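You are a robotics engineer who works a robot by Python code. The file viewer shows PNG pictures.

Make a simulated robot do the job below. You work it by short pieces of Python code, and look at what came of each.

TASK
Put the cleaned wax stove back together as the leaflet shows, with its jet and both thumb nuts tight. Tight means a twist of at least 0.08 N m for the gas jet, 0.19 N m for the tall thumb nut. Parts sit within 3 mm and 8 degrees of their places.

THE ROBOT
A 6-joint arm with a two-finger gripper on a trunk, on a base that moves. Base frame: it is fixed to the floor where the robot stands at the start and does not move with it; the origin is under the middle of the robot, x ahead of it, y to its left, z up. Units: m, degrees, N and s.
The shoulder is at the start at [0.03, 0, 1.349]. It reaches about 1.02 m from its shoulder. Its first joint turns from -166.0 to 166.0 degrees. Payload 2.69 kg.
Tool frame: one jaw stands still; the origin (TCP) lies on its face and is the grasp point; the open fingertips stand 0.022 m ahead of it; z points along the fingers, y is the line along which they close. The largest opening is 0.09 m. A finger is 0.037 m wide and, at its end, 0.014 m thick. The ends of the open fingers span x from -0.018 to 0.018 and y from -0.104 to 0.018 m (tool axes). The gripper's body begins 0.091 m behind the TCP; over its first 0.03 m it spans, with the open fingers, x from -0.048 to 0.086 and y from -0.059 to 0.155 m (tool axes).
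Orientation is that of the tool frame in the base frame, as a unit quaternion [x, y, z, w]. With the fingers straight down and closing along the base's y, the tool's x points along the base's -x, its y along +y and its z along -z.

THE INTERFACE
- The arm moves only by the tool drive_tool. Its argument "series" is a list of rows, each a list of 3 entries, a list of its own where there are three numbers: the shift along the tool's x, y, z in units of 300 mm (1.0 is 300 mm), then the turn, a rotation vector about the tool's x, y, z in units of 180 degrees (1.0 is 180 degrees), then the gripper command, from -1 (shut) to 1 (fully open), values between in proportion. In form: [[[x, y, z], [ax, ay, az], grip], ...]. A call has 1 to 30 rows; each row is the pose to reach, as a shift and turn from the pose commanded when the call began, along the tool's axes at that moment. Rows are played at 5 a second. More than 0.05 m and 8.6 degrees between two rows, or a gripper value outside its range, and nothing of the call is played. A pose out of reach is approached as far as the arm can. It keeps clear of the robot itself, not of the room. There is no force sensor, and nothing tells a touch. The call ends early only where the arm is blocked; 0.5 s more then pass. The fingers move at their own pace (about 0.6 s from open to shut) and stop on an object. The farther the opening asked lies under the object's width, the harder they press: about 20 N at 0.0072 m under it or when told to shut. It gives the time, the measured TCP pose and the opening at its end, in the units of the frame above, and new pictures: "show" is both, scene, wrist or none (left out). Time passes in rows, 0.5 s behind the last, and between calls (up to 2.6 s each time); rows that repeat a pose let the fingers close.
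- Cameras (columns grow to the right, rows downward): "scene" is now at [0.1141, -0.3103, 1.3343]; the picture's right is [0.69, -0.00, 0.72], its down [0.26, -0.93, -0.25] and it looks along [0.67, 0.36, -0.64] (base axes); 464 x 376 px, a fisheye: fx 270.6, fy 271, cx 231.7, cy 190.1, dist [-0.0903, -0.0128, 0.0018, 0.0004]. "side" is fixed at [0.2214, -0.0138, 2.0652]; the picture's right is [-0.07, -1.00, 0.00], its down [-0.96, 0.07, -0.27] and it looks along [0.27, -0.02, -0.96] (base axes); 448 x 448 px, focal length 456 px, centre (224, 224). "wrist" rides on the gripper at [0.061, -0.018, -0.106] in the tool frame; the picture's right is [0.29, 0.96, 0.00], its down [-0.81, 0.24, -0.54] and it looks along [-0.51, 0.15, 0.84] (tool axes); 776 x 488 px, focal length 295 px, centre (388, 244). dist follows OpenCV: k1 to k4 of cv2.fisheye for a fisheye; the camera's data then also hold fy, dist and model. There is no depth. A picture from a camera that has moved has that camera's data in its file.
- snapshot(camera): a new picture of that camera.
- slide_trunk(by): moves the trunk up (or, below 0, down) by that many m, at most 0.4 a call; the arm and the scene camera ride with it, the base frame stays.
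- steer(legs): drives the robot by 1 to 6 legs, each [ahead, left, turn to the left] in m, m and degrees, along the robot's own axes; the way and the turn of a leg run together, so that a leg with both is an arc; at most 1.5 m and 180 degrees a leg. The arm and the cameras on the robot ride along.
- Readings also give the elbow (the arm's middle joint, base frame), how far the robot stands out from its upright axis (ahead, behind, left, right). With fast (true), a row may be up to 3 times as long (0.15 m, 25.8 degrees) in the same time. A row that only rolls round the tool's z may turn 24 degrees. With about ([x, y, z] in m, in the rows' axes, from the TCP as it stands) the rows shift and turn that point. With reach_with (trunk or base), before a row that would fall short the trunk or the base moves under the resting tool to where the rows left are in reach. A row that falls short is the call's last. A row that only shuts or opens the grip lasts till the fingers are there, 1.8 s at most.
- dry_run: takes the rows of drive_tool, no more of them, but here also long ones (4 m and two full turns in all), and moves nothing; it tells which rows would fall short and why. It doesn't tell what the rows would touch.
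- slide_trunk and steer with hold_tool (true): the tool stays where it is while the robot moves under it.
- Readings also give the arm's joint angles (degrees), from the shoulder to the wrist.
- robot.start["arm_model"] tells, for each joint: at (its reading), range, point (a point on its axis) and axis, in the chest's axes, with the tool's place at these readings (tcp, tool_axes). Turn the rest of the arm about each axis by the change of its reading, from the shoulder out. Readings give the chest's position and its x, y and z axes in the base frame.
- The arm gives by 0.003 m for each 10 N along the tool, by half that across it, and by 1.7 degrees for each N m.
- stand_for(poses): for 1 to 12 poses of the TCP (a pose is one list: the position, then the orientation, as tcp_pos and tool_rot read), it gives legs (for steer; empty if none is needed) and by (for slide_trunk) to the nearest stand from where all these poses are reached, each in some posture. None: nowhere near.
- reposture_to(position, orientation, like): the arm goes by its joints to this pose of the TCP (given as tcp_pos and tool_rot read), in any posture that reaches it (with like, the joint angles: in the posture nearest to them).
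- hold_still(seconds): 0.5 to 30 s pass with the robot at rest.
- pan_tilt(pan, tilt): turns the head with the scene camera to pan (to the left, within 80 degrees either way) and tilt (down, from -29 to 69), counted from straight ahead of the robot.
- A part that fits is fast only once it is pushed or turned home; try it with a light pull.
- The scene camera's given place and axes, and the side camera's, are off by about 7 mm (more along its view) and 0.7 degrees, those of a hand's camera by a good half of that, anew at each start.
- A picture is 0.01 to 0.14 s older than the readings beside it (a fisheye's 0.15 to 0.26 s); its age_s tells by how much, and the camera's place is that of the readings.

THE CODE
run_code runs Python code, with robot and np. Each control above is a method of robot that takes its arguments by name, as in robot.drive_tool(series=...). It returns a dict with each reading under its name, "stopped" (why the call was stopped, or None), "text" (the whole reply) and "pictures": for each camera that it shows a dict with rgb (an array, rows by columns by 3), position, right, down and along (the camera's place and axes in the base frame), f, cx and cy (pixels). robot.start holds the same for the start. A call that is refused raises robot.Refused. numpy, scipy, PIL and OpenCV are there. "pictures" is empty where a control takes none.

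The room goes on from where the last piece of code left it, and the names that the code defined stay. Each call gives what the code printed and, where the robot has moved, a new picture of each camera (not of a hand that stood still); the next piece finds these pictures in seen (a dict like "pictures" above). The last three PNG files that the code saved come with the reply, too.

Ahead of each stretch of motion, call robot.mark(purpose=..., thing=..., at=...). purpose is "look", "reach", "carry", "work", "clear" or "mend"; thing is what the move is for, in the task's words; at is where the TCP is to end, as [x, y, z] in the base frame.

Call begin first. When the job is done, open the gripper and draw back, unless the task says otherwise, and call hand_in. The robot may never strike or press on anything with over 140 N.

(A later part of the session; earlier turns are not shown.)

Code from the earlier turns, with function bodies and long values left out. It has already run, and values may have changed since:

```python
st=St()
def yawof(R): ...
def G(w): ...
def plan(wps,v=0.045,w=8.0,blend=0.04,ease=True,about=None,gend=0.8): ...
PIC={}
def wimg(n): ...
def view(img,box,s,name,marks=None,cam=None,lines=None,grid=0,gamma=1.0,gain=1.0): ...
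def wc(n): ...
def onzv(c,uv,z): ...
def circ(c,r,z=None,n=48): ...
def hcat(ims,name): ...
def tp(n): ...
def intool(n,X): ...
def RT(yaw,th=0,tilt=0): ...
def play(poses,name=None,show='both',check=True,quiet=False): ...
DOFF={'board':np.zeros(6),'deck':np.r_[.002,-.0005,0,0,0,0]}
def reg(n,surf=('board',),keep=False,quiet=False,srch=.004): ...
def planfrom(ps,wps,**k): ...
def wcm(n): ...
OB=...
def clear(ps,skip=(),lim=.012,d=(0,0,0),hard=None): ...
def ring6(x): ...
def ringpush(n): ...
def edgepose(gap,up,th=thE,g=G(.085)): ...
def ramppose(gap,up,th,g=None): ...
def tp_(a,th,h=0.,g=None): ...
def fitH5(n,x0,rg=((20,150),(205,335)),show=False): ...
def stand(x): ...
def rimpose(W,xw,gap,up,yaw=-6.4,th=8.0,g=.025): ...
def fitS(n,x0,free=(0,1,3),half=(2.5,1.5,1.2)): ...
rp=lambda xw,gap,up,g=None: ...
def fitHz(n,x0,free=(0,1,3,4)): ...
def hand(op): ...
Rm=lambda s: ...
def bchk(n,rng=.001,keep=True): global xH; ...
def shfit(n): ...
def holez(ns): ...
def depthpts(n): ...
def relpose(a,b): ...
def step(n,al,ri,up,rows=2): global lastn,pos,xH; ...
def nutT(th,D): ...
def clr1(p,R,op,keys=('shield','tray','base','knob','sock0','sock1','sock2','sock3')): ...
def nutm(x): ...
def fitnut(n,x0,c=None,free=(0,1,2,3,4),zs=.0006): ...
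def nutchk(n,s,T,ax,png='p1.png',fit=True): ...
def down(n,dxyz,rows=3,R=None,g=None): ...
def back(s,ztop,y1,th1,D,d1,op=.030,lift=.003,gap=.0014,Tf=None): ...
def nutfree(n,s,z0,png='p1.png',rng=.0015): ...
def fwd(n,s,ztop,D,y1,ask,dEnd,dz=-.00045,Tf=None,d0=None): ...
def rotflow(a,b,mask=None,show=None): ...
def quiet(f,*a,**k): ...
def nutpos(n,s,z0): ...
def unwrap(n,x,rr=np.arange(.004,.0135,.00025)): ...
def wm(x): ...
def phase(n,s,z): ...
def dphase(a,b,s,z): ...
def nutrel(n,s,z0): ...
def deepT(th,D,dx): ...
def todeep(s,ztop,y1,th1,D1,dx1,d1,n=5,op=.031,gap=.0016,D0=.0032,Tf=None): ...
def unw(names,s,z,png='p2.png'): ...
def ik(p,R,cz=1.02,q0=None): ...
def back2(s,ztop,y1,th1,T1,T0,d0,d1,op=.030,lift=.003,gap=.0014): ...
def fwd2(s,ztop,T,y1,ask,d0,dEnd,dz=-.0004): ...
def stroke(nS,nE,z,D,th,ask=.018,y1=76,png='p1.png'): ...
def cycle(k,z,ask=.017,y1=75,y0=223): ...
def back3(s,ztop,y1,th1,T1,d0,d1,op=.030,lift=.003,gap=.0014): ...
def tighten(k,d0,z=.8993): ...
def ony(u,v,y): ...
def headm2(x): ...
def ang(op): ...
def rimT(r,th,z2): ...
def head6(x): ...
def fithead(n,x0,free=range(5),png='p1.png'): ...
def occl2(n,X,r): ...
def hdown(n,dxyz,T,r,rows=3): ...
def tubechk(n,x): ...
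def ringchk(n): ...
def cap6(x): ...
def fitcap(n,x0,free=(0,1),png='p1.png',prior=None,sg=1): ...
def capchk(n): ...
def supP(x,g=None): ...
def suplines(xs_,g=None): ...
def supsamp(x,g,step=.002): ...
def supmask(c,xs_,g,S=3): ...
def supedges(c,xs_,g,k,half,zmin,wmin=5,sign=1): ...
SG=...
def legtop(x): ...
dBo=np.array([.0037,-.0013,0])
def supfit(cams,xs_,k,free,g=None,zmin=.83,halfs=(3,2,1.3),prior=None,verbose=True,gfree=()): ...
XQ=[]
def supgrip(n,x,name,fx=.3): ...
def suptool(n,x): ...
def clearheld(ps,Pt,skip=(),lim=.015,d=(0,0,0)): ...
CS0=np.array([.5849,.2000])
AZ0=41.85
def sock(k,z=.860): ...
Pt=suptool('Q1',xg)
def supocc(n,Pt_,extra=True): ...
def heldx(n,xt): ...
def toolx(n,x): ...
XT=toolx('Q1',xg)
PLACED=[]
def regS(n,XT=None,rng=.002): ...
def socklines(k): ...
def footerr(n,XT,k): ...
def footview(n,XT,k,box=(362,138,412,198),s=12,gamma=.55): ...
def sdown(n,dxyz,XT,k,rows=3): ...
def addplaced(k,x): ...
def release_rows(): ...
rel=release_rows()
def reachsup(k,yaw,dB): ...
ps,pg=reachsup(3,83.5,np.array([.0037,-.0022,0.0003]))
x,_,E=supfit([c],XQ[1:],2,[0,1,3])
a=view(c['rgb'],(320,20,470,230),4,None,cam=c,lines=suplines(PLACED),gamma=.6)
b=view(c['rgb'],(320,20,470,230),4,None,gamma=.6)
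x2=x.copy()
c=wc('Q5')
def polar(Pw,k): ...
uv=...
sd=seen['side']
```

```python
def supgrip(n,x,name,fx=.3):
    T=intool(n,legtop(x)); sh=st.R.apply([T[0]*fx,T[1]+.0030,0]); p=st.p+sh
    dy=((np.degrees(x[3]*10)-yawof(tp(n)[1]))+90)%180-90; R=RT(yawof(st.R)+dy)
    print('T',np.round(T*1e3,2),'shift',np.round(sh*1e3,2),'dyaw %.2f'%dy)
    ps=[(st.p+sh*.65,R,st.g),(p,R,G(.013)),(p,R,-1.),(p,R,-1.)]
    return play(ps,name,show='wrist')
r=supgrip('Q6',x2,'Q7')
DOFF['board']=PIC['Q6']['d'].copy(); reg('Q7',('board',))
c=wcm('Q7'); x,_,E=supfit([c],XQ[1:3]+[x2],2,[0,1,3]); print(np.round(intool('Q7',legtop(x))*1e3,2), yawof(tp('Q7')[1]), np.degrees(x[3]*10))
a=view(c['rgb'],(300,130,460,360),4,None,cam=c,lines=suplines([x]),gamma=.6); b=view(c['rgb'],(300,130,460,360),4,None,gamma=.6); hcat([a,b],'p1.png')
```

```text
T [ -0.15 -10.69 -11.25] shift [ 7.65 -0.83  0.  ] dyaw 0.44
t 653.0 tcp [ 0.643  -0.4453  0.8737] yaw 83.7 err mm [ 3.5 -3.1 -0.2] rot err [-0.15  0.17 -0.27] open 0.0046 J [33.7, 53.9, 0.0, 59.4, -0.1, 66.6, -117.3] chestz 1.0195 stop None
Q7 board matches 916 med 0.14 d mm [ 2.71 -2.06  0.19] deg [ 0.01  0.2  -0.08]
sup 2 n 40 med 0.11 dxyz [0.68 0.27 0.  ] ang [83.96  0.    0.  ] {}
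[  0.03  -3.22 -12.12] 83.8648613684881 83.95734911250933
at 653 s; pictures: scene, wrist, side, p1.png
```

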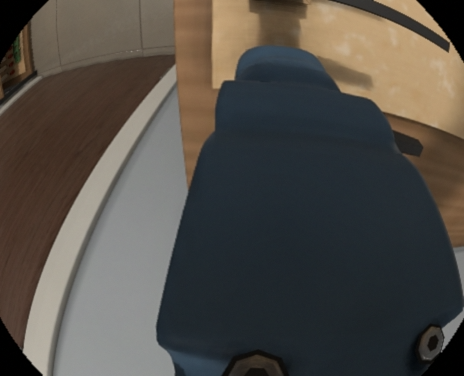

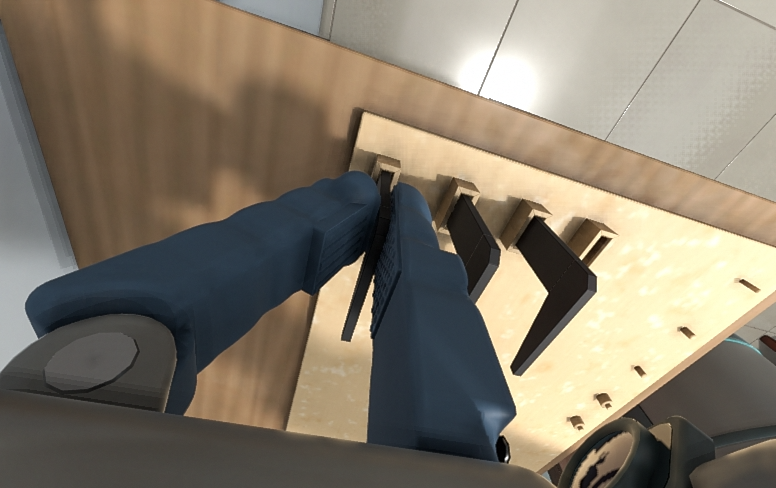

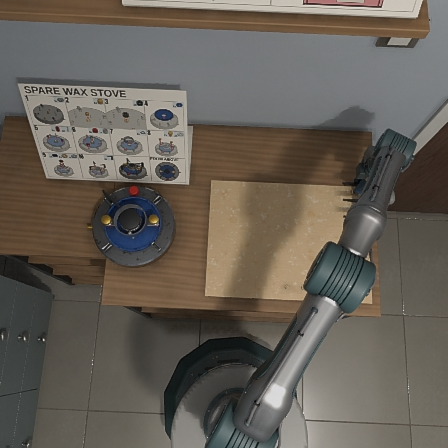

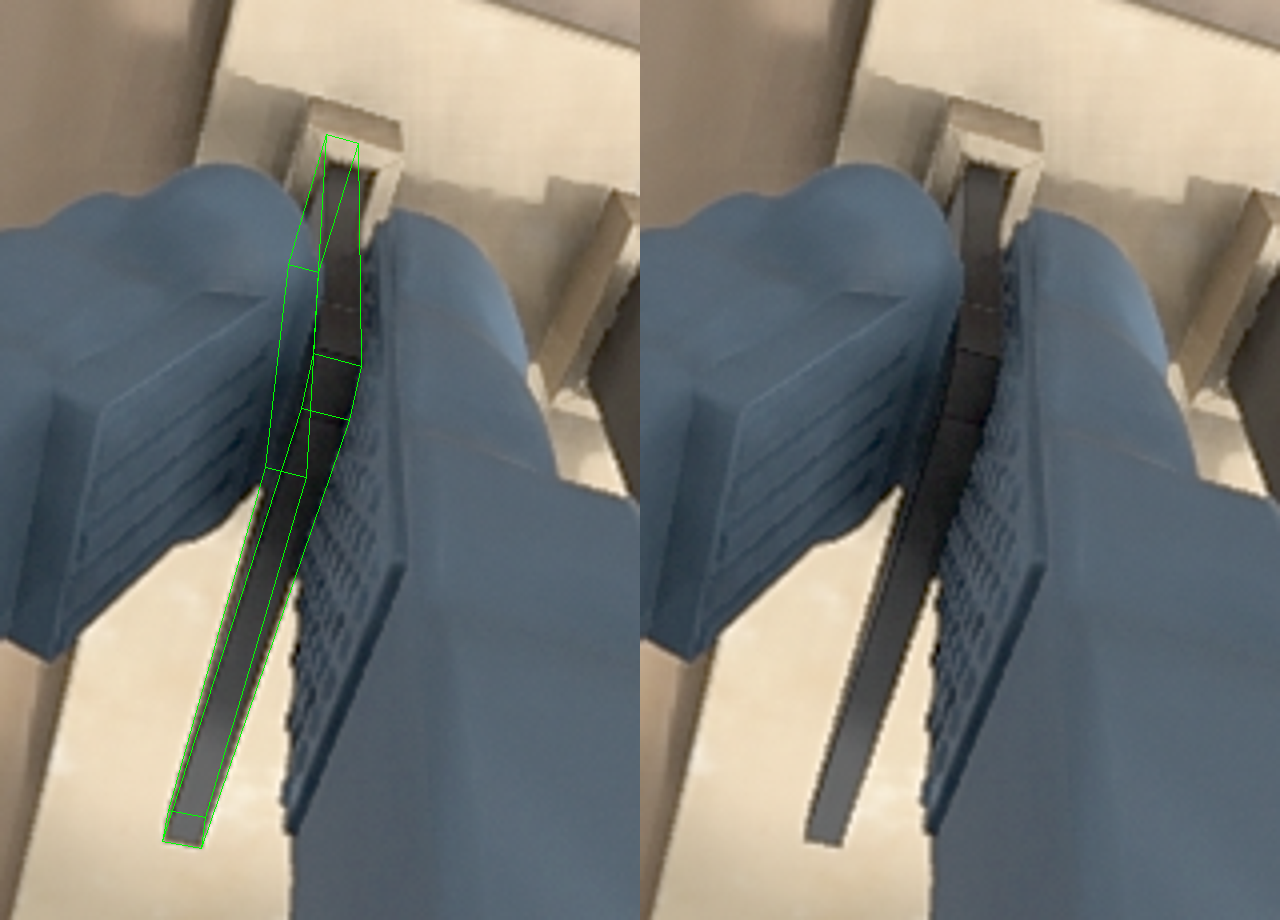

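```python
def carrysup(n,xg,ks,k,yaw,dD,name):
    global XT,Pt
    XT=toolx(n,xg); Pt=suptool(n,xg); TF=intool(n,legtop(xg)-[0,0,SG['H']]); print('TF',np.round(TF*1e3,2))
    for k_ in ('sup%d'%ks,'leg%d'%ks): OB.pop(k_,None)
    Rs=RT(yaw); p1=sock(k,.865)-Rs.apply(TF)-dD; p0=st.p.copy(); u=(p1-p0)*[1,1,0]; u/=np.linalg.norm(u); y0=yawof(st.R)
    ps=plan([(p0+[0,0,.04],None,None,.016),(p0+u*.07+[0,0,.11],RT(y0+(yaw-y0)*.08),None),(p1-u*.02+[0,0,.068],Rs,None),(p1+[0,0,.03],Rs,None,.025),(p1,Rs,None,.012)],blend=[.012,.04,.03,.012])
    print(np.round(p1,4),ik(p1,Rs,1.02))
    clear(ps[:8],d=dBo,hard=.004); clear(ps[8:],d=dD,hard=.004); clearheld(ps[:8],Pt,d=dBo,skip=('std%d'%ks,'board')); clearheld(ps[8:],Pt,d=dD)
    return ps,p1
xg=x.copy(); dD=np.array([.0080,.0003,-.0003])
ps,p1=carrysup('Q7',xg,3,1,AZ0+90-180+.05,dD,'Q8')
robot.mark(purpose='carry',thing='pan support',at=[float(a) for a in p1-[0,0,.021]])
r=play(ps,'Q8',show='wrist')
DOFF['deck']=np.r_[dD,.0004,.002,-.002]; regS('Q8',XT); DOFF['deck']=PIC['Q8']['d'].copy()
e=footerr('Q8',XT,1); footview('Q8',XT,1)
c=wc('Q8'); view(c['rgb'],(200,100,660,400),3,'p2.png',cam=c,lines=suplines([heldx('Q8',XT)]+PLACED)+sum([socklines(k) for k in range(4)],[]),gamma=.6)
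```

```text
TF [ 0.02 -3.49 63.68]
[0.5166 0.2723 0.929 ] (array([-34.,  30.,   0.,  95.,   0.,  55.,  82.]), 0.0)
8 rows;
17 rows;
held: 
held: sock1 5.0@16, tray 6.1@16
t 659.1 tcp [0.5221 0.2704 0.9282] yaw -48.3 err mm [ 5.5 -1.9 -0.8] rot err [-0.15 -0.06 -0.21] open 0.0046 J [-33.9, 30.5, 0.0, 94.5, -0.2, 55.0, 82.5] chestz 1.0204 stop None
Q8 edges 8 med 0.20 d mm [ 5.46  1.07 -0.12] deg [ 0.02  0.11 -0.12]
scores [6, 6, 6, 6]
Q8 foot-socket mm [-2.68  0.8   5.19] radial 2.38 lateral 1.46 az err 0.03 tilt [-0.12  0.26]
at 659 s; pictures: scene, wrist, side, p1.png, p2.png
```

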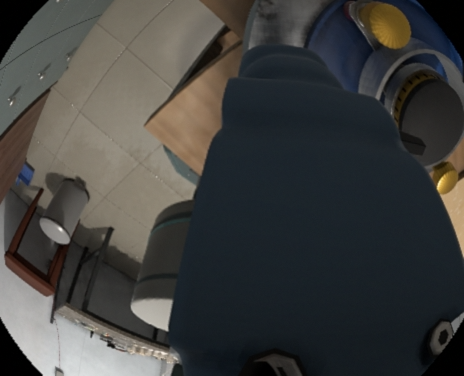

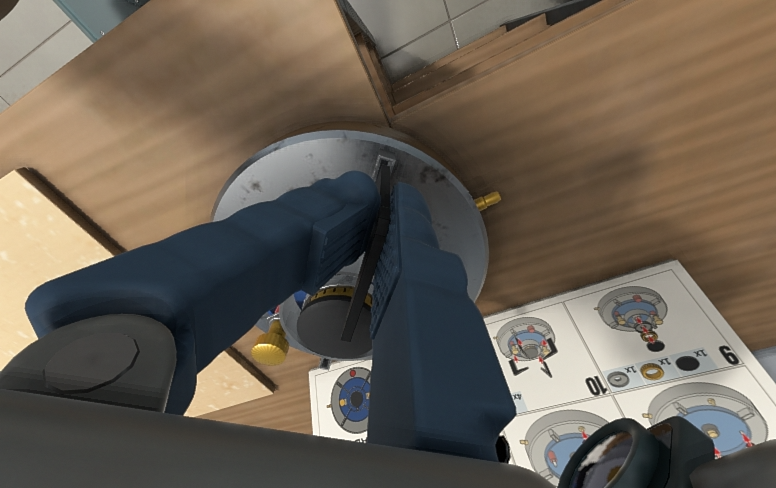

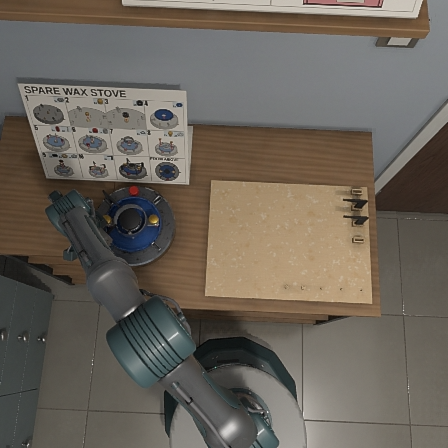

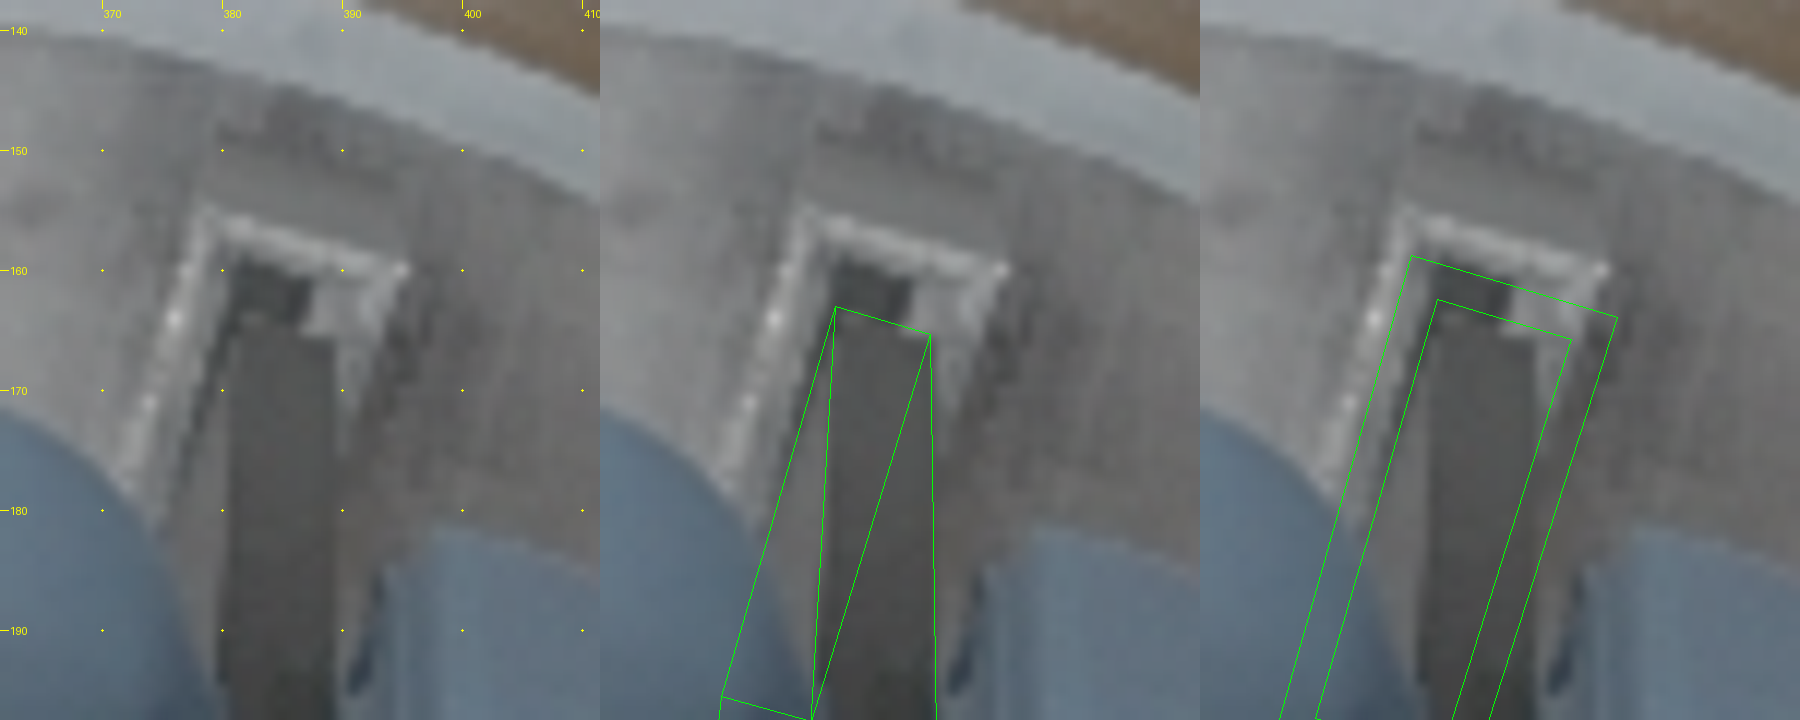

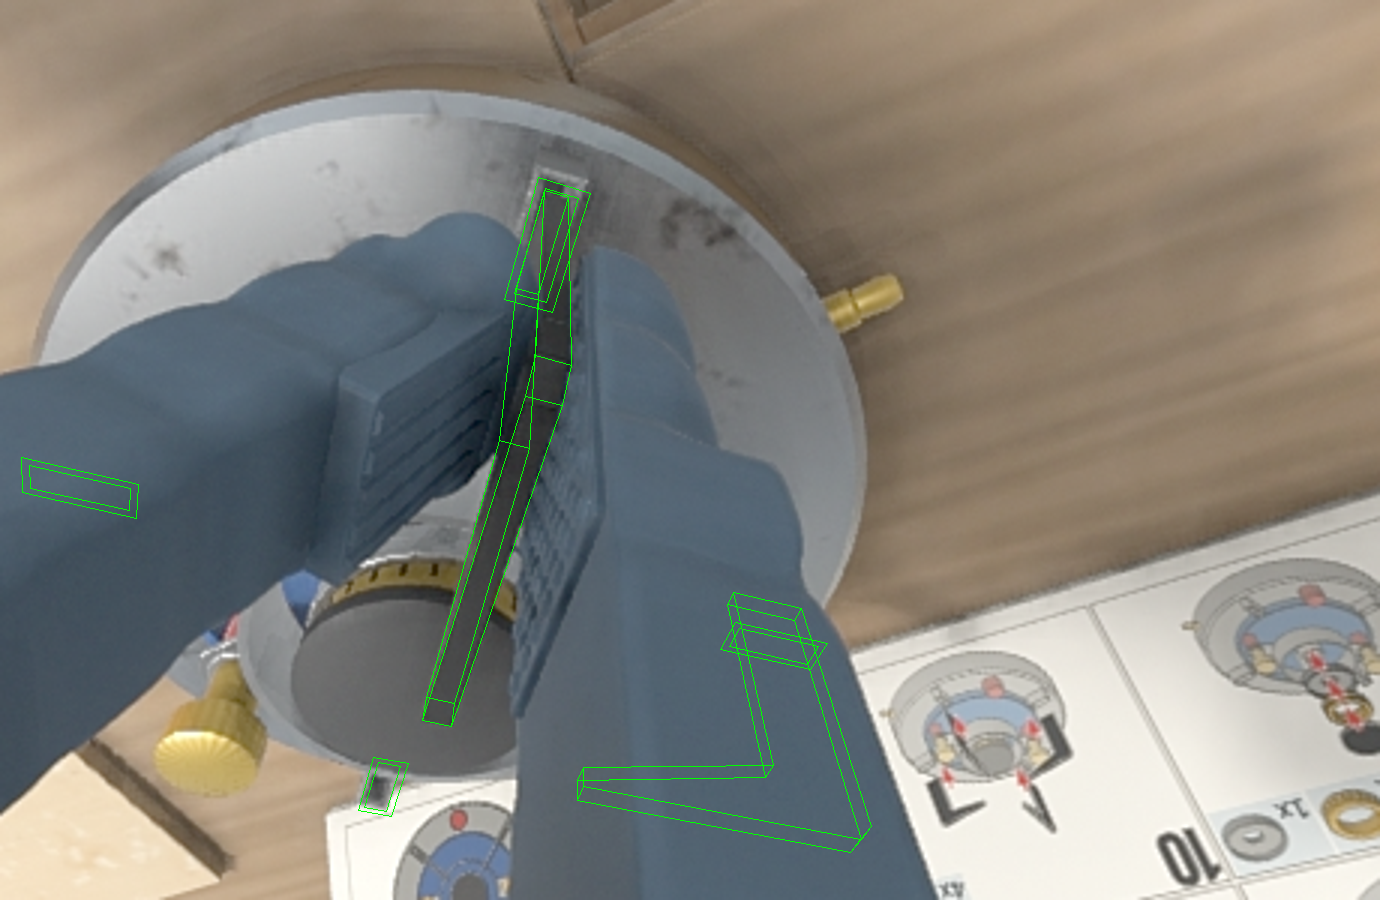

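```python
def regK(n,k,uvL,uvR,outer=True,dz=-.0005):
    PIC[n]['d']=np.r_[.008,0,dz,0.0004,0.002,-0.002]; c=wc(n); Q=onzv(c,np.array([uvL,uvR],float),.860); al=np.radians(AZ0+90*k)
    want=CS0+(.1082 if outer else .0804)*np.array([np.cos(al),np.sin(al)])
    PIC[n]['d'][:2]+=want-Q.mean(0)[:2]; print('width %.1f'%(np.linalg.norm(Q[0]-Q[1])*1e3),'d',np.round(PIC[n]['d'][:3]*1e3,2))
regK('Q8',1,(378.2,153.9),(395.7,159.3)); e=footerr('Q8',XT,1); footview('Q8',XT,1)
c=wc('Q8'); view(c['rgb'],(200,100,660,400),3,'p2.png',cam=c,lines=sum([socklines(k) for k in range(4)],[])+[circ([.5854,.2001,.9036],.029),circ([.5813,.1366,.8994],.0124),circ([.5851,.2001,.8946],.0436)],gamma=.6)
```

```text
width 11.1 d [ 8.26 -0.11 -0.5 ]
Q8 foot-socket mm [ 0.13 -0.37  4.8 ] radial -0.37 lateral 0.15 az err 0.03 tilt [-0.12  0.26]
at 659 s; pictures: p1.png, p2.png
```

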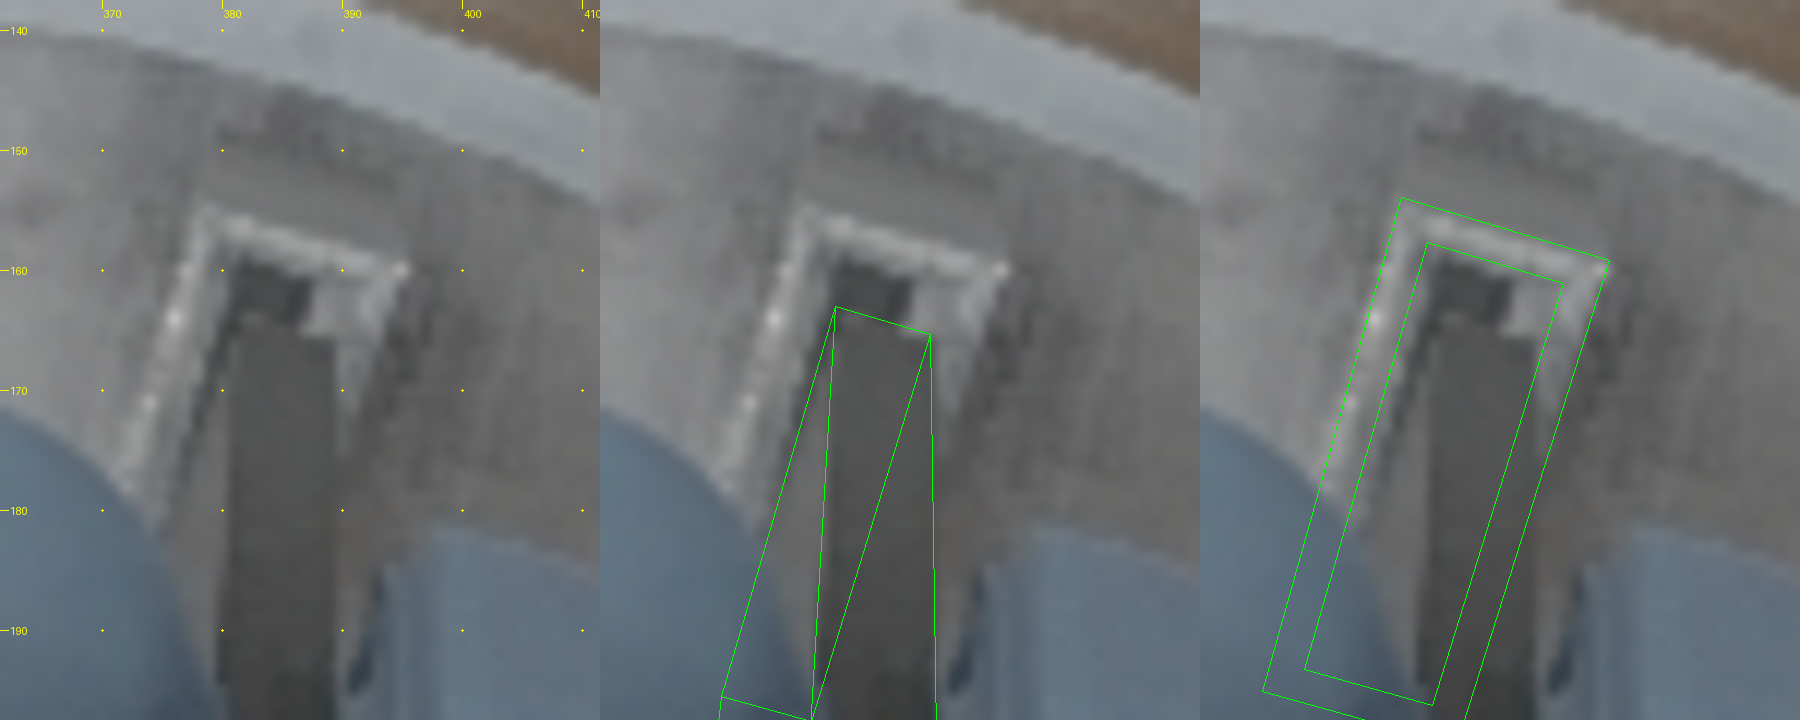

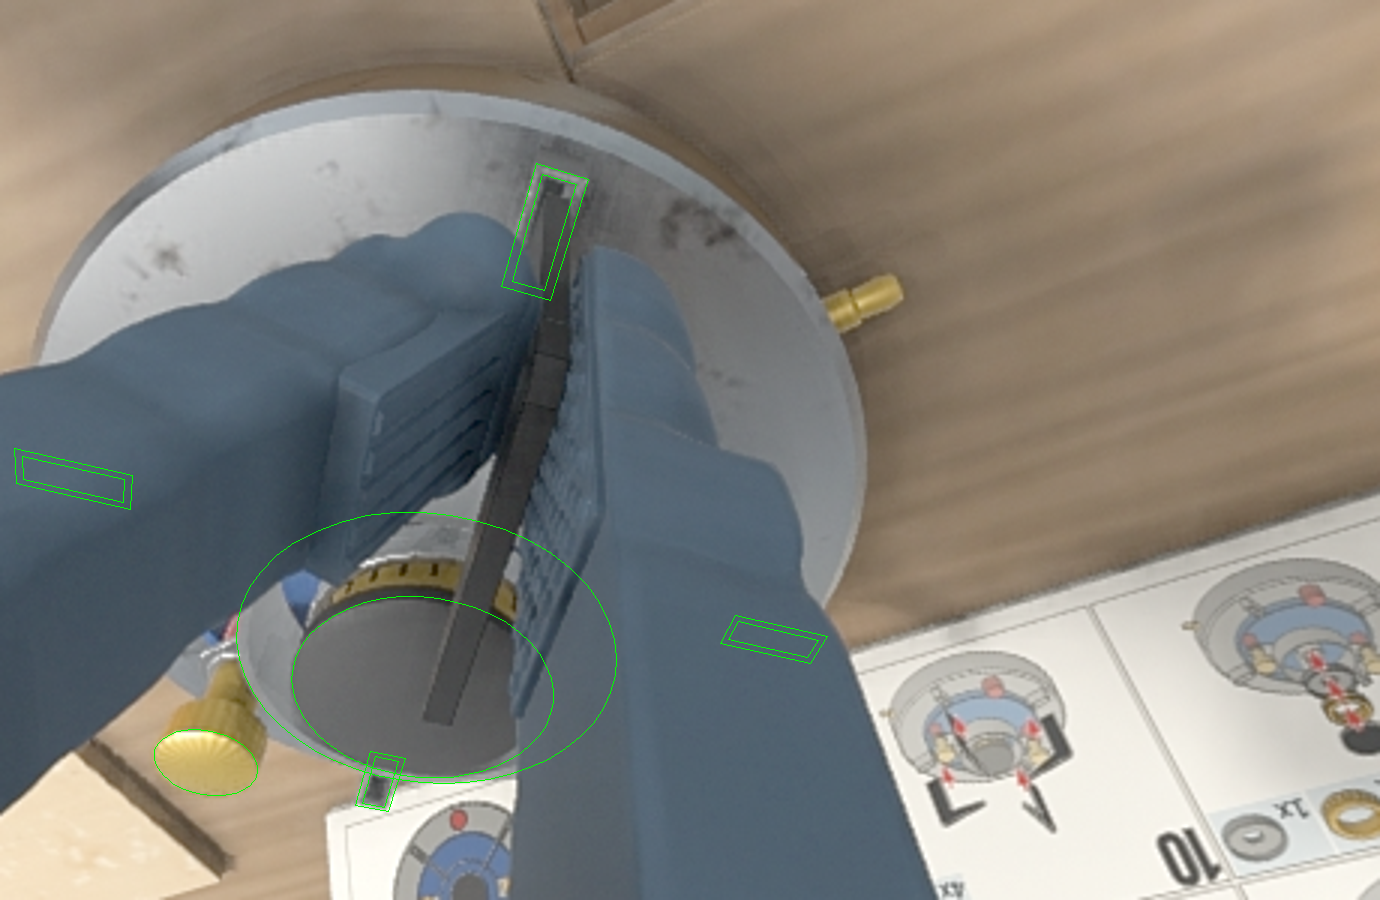

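```python
def insert(n,dxy,dz):
    p0=st.p.copy(); d=np.r_[np.array(dxy)*1e-3,0]; zs=np.array([.12,.26,.42,.62,.84,1.])*dz*1e-3
    return play([(p0+d*min(1,(i+1)/2)+[0,0,z],st.R,st.g) for i,z in enumerate(zs)],n,show='wrist')
r=insert('Q9',[.1,-.1],-22.2)
PIC['Q9']['d']=PIC['Q8']['d']+[0,0,.0015,0,0,0]; e=footerr('Q9',XT,1); footview('Q9',XT,1)
c=wc('Q9'); view(c['rgb'],(200,100,660,400),3,'p2.png',cam=c,lines=suplines([heldx('Q9',XT)])+[circ([.5854,.2001,.9036],.029),circ([.5813,.1366,.8994],.0124),circ([.5851,.2001,.8946],.0436)],gamma=.6)
```

```text
t 660.5 tcp [0.5237 0.2704 0.9094] yaw -48.3 err mm [ 7.  -1.8  2.6] rot err [-0.09 -0.21 -0.21] open 0.0046 J [-33.9, 31.8, 0.0, 95.5, -0.2, 52.4, 82.5] chestz 1.0205 stop None
Q9 foot-socket mm [  0.23  -0.47 -15.9 ] radial -0.51 lateral 0.14 az err 0.03 tilt [-0.12  0.26]
at 661 s; pictures: scene, wrist, side, p1.png, p2.png
```

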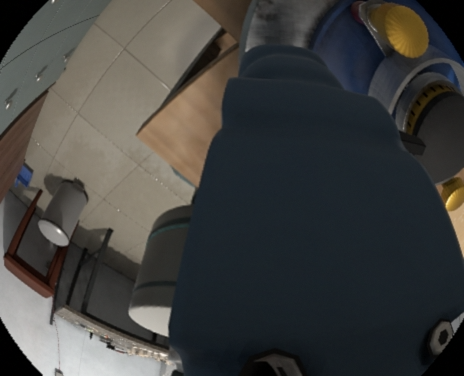

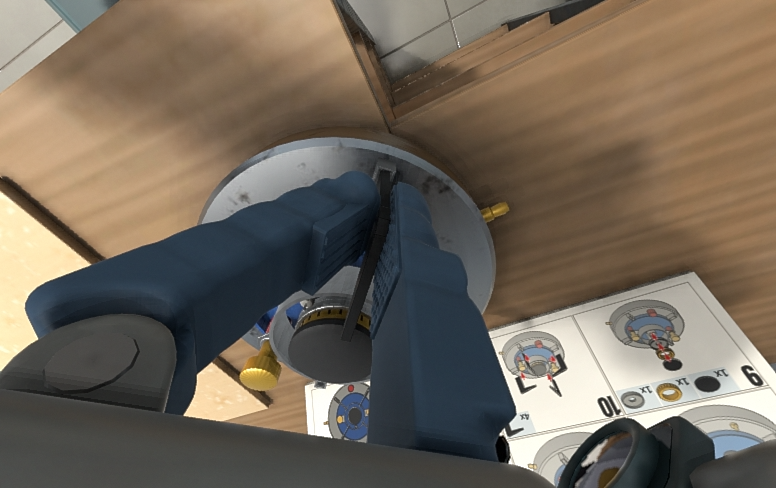

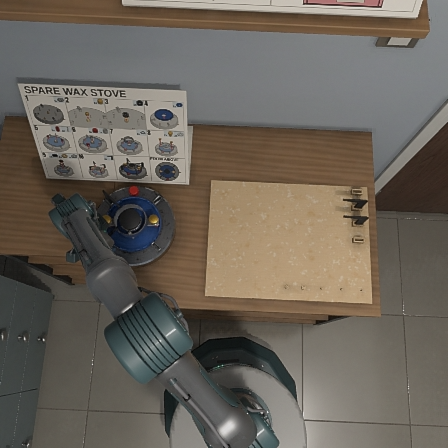

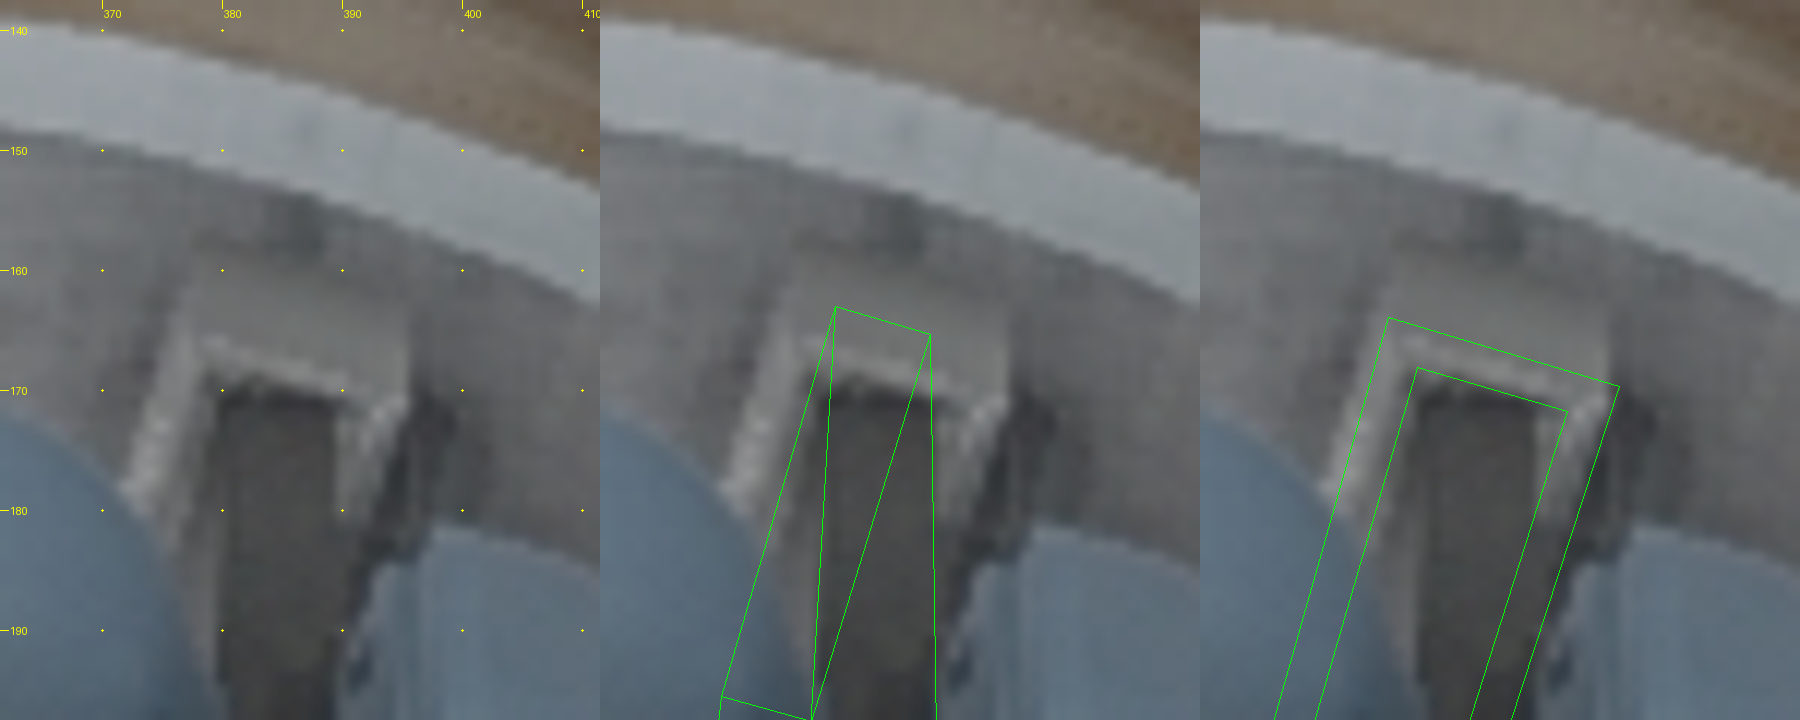

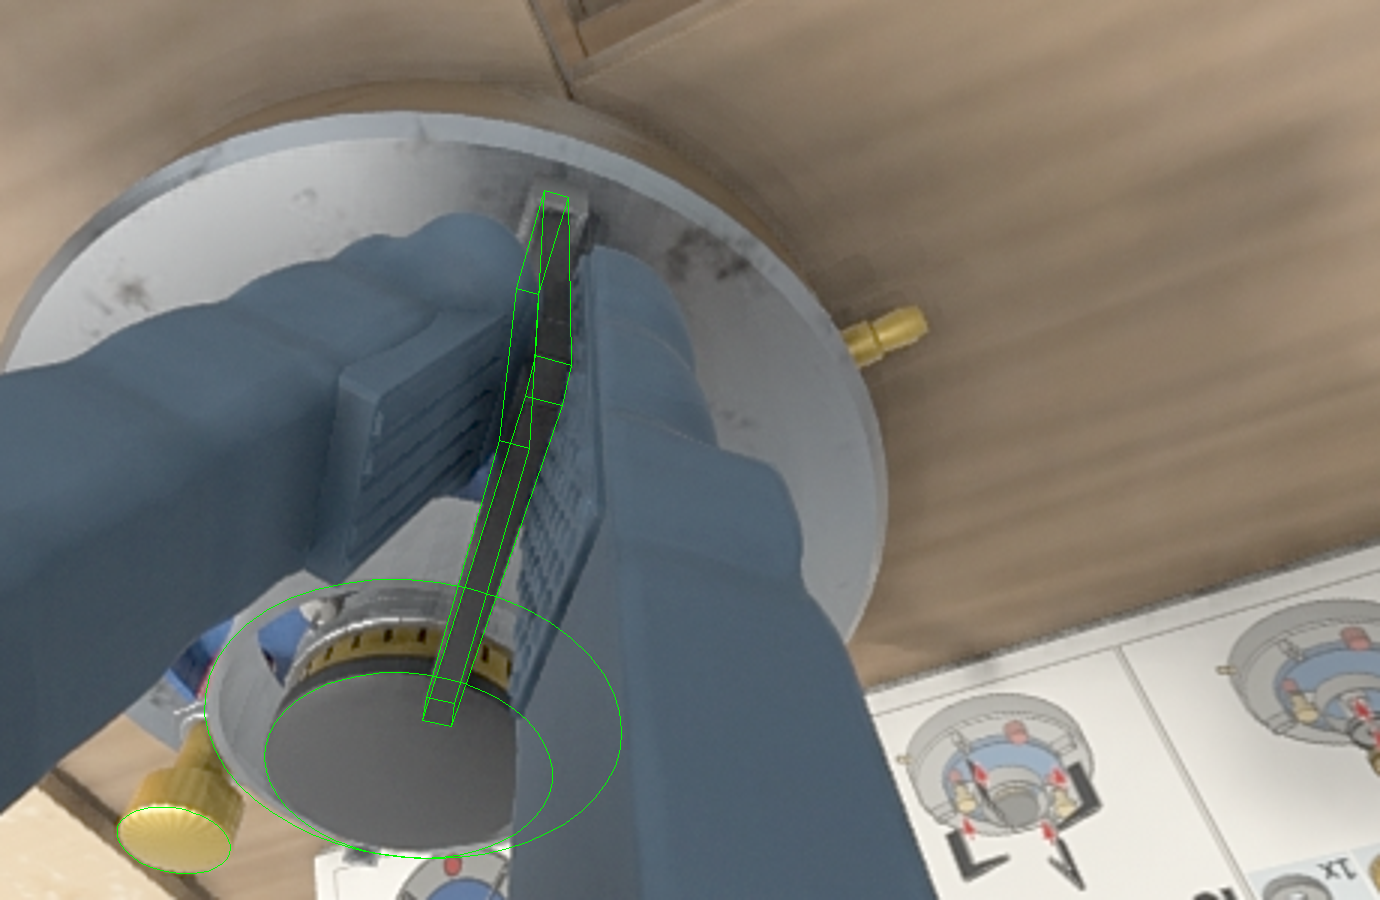

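```python
addplaced(1,heldx('Q9',XT))
def release_rows():
    p0=st.p.copy()+[0,0,.0015]; s=st.R.apply([0,.001,0]); R=st.R
    return [(p0,R,G(.0034)),(p0,R,G(.0068)),(p0+s*1.0,R,G(.0068)),(p0+s*2.5+[0,0,.002],R,G(.016)),(p0+s*4+[0,0,.016],R,G(.020)),(p0+s*4+[0,0,.039],R,G(.020))]
rel=release_rows()
robot.mark(purpose='clear',thing='pan support',at=[float(a) for a in rel[-1][0]])
r=play(rel,'Q10',show='wrist')
PIC['Q10']['d']=PIC['Q8']['d'].copy(); c=wc('Q10')
a=view(c['rgb'],(310,120,460,330),4,None,cam=c,lines=suplines(PLACED)+socklines(1)+[circ([.5854,.2001,.9036],.029)],gamma=.6); b=view(c['rgb'],(310,120,460,330),4,None,gamma=.6,grid=10); hcat([a,b],'p2.png')
```

```text
t 662.6 tcp [0.5246 0.2713 0.9455] yaw -48.4 err mm [ 4.9 -3.5 -1.8] rot err [-0.31  0.14 -0.31] open 0.0204 J [-34.0, 29.6, 0.0, 92.7, -0.2, 57.8, 82.5] chestz 1.0204 stop None
at 663 s; pictures: scene, wrist, side, p2.png
```

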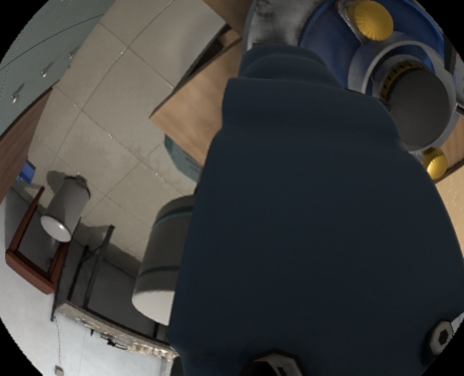

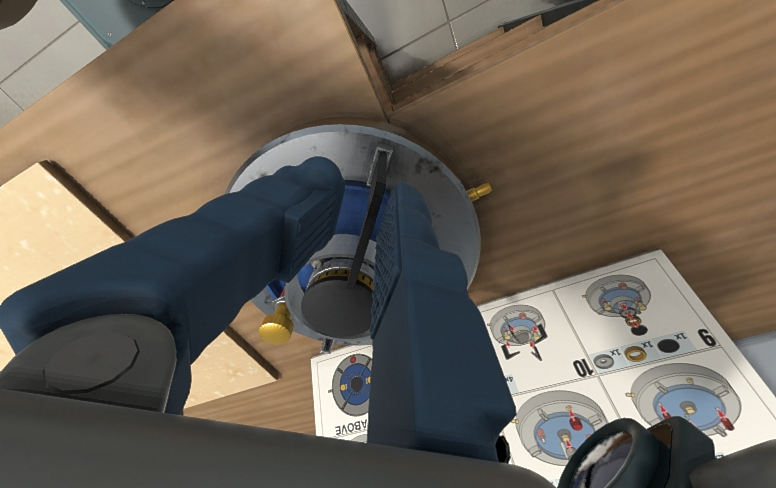

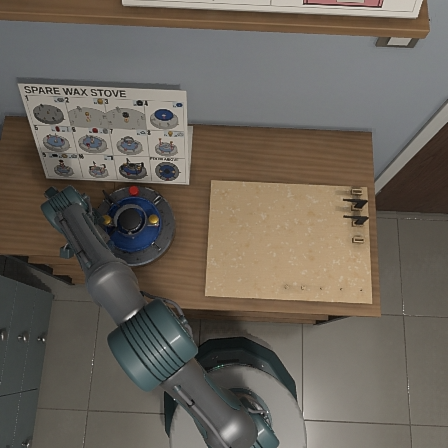

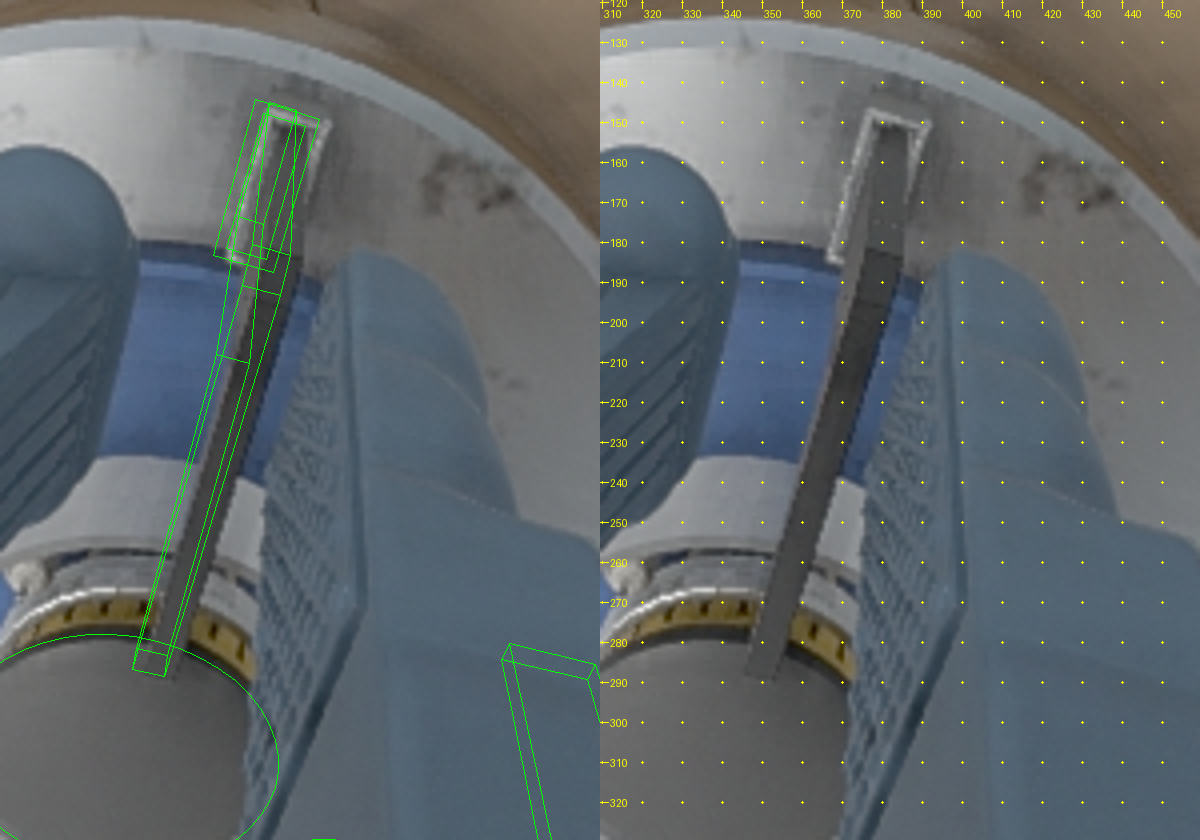

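```python
regK('Q10',1,(376.6,145.8),(392.1,150.2),dz=-.0008); c=wc('Q10')
uv=np.array([[345.4,287.3],[353.0,289.0],[375.0,191.0],[383.2,193.4]]); print(polar(onzv(c,uv,.920),1))
ps,pg=reachsup(1,-96.5,np.array([.0036,-.0024,0.0002]))
clear(ps[:6],d=[.008,0,0],hard=.003); clear(ps[6:],d=dBo,hard=.004)
robot.mark(purpose='reach',thing='pan support',at=[float(a) for a in pg])
r=play(ps,'Q11',show='wrist')
DOFF['board']=PIC['Q0']['d'].copy(); reg('Q11',('board',))
c=wcm('Q11'); x3,_,E=supfit([c],XQ[1:3],0,[0,1,3]); print(np.round(intool('Q11',legtop(x3))*1e3,2), yawof(tp('Q11')[1]), np.degrees(x3[3]*10)-180)
view(c['rgb'],(0,0,776,488),1.5,'p1.png',cam=c,lines=suplines([x3,XQ[2]]))
```

```text
width 10.6 d [ 6.69 -1.47 -0.8 ]
[[ 36.25   2.7 ]
 [ 36.28  -2.03]
 [101.3    2.03]
 [101.26  -2.22]]
6 rows;
16 rows; fix-sup1 5.8@12, fix-leg1 5.8@12, mov-sup1 8.1@14, mov-leg1 8.2@14
t 668.1 tcp [ 0.5572 -0.4347  0.8759] yaw -96.6 err mm [ 2.3 -2.4  1.9] rot err [ 0.01  0.16 -0.15] open 0.0204 J [37.3, 42.4, 0.0, 81.8, 0.0, 55.7, 59.5] chestz 1.0202 stop None
Q11 board matches 453 med 0.27 d mm [ 2.47 -1.89  1.1 ] deg [ 0.   -0.13  0.08]
sup 0 n 80 med 0.17 dxyz [ 0.01 -0.04  0.  ] ang [83.56  0.    0.  ] {}
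[ -0.41  -8.3  -11.12] -96.42210349492024 -96.44481658354267
at 668 s; pictures: scene, wrist, side, p1.png
```

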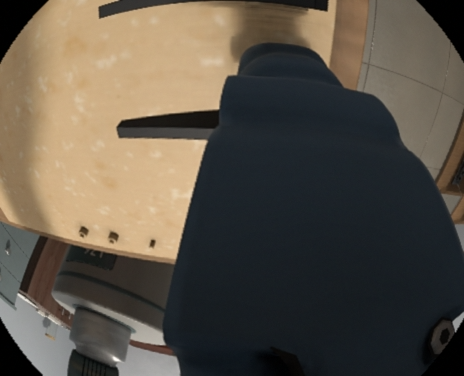

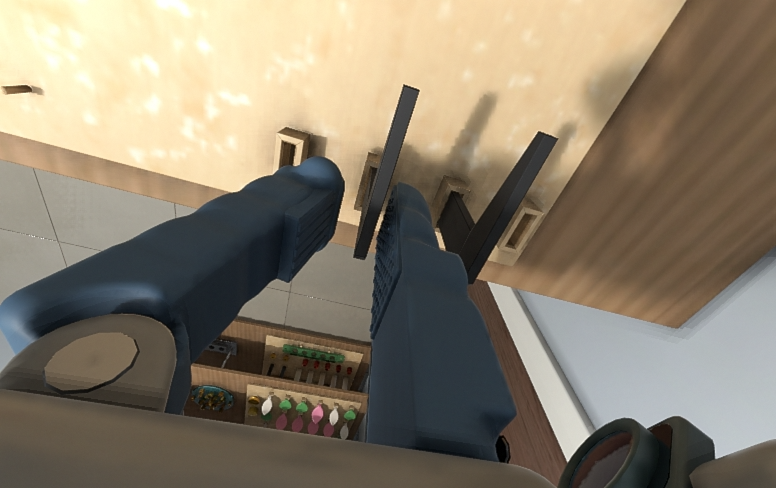

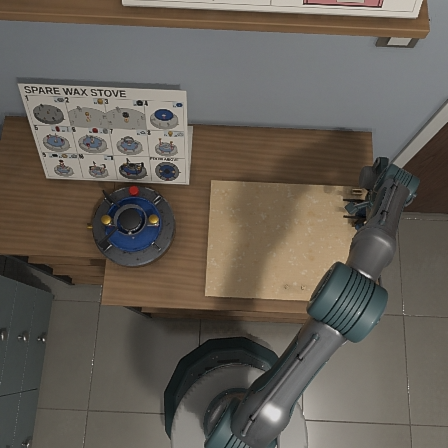

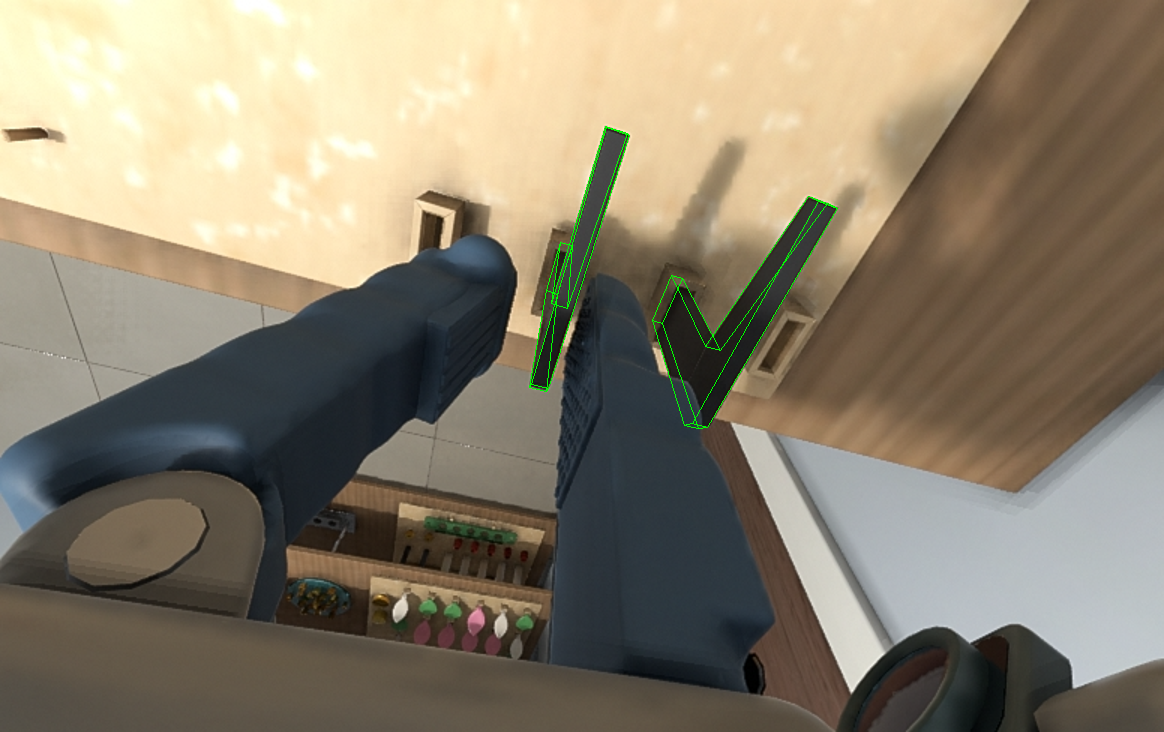

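```python
r=supgrip('Q11',x3,'Q12')
DOFF['board']=PIC['Q11']['d'].copy(); reg('Q12',('board',))
c=wcm('Q12'); xg,_,E=supfit([c],[x3,XQ[2]],0,[0,1,3]); print(np.round(intool('Q12',legtop(xg))*1e3,2), yawof(tp('Q12')[1]), np.degrees(xg[3]*10)-180)
a=view(c['rgb'],(290,60,490,330),3,None,cam=c,lines=suplines([xg]),gamma=.6); b=view(c['rgb'],(290,60,490,330),3,None,gamma=.6); hcat([a,b],'p1.png')
```

```text
T [ -0.41  -8.3  -11.12] shift [-5.28  0.48  0.  ] dyaw -0.02
t 669.4 tcp [ 0.5505 -0.4336  0.8749] yaw -96.6 err mm [ 0.8 -1.7  0.9] rot err [ 0.09  0.24 -0.12] open 0.005 J [37.5, 41.8, 0.0, 83.0, 0.0, 55.2, 59.2] chestz 1.0201 stop None
Q12 board matches 541 med 0.29 d mm [ 2.45 -1.23  0.01] deg [ 0.09 -0.01  0.11]
sup 0 n 34 med 0.10 dxyz [-0.07  0.06  0.  ] ang [83.78  0.    0.  ] {}
[ -0.88  -3.05 -12.19] -96.41042554342292 -96.22112845204867
at 669 s; pictures: scene, wrist, side, p1.png
```

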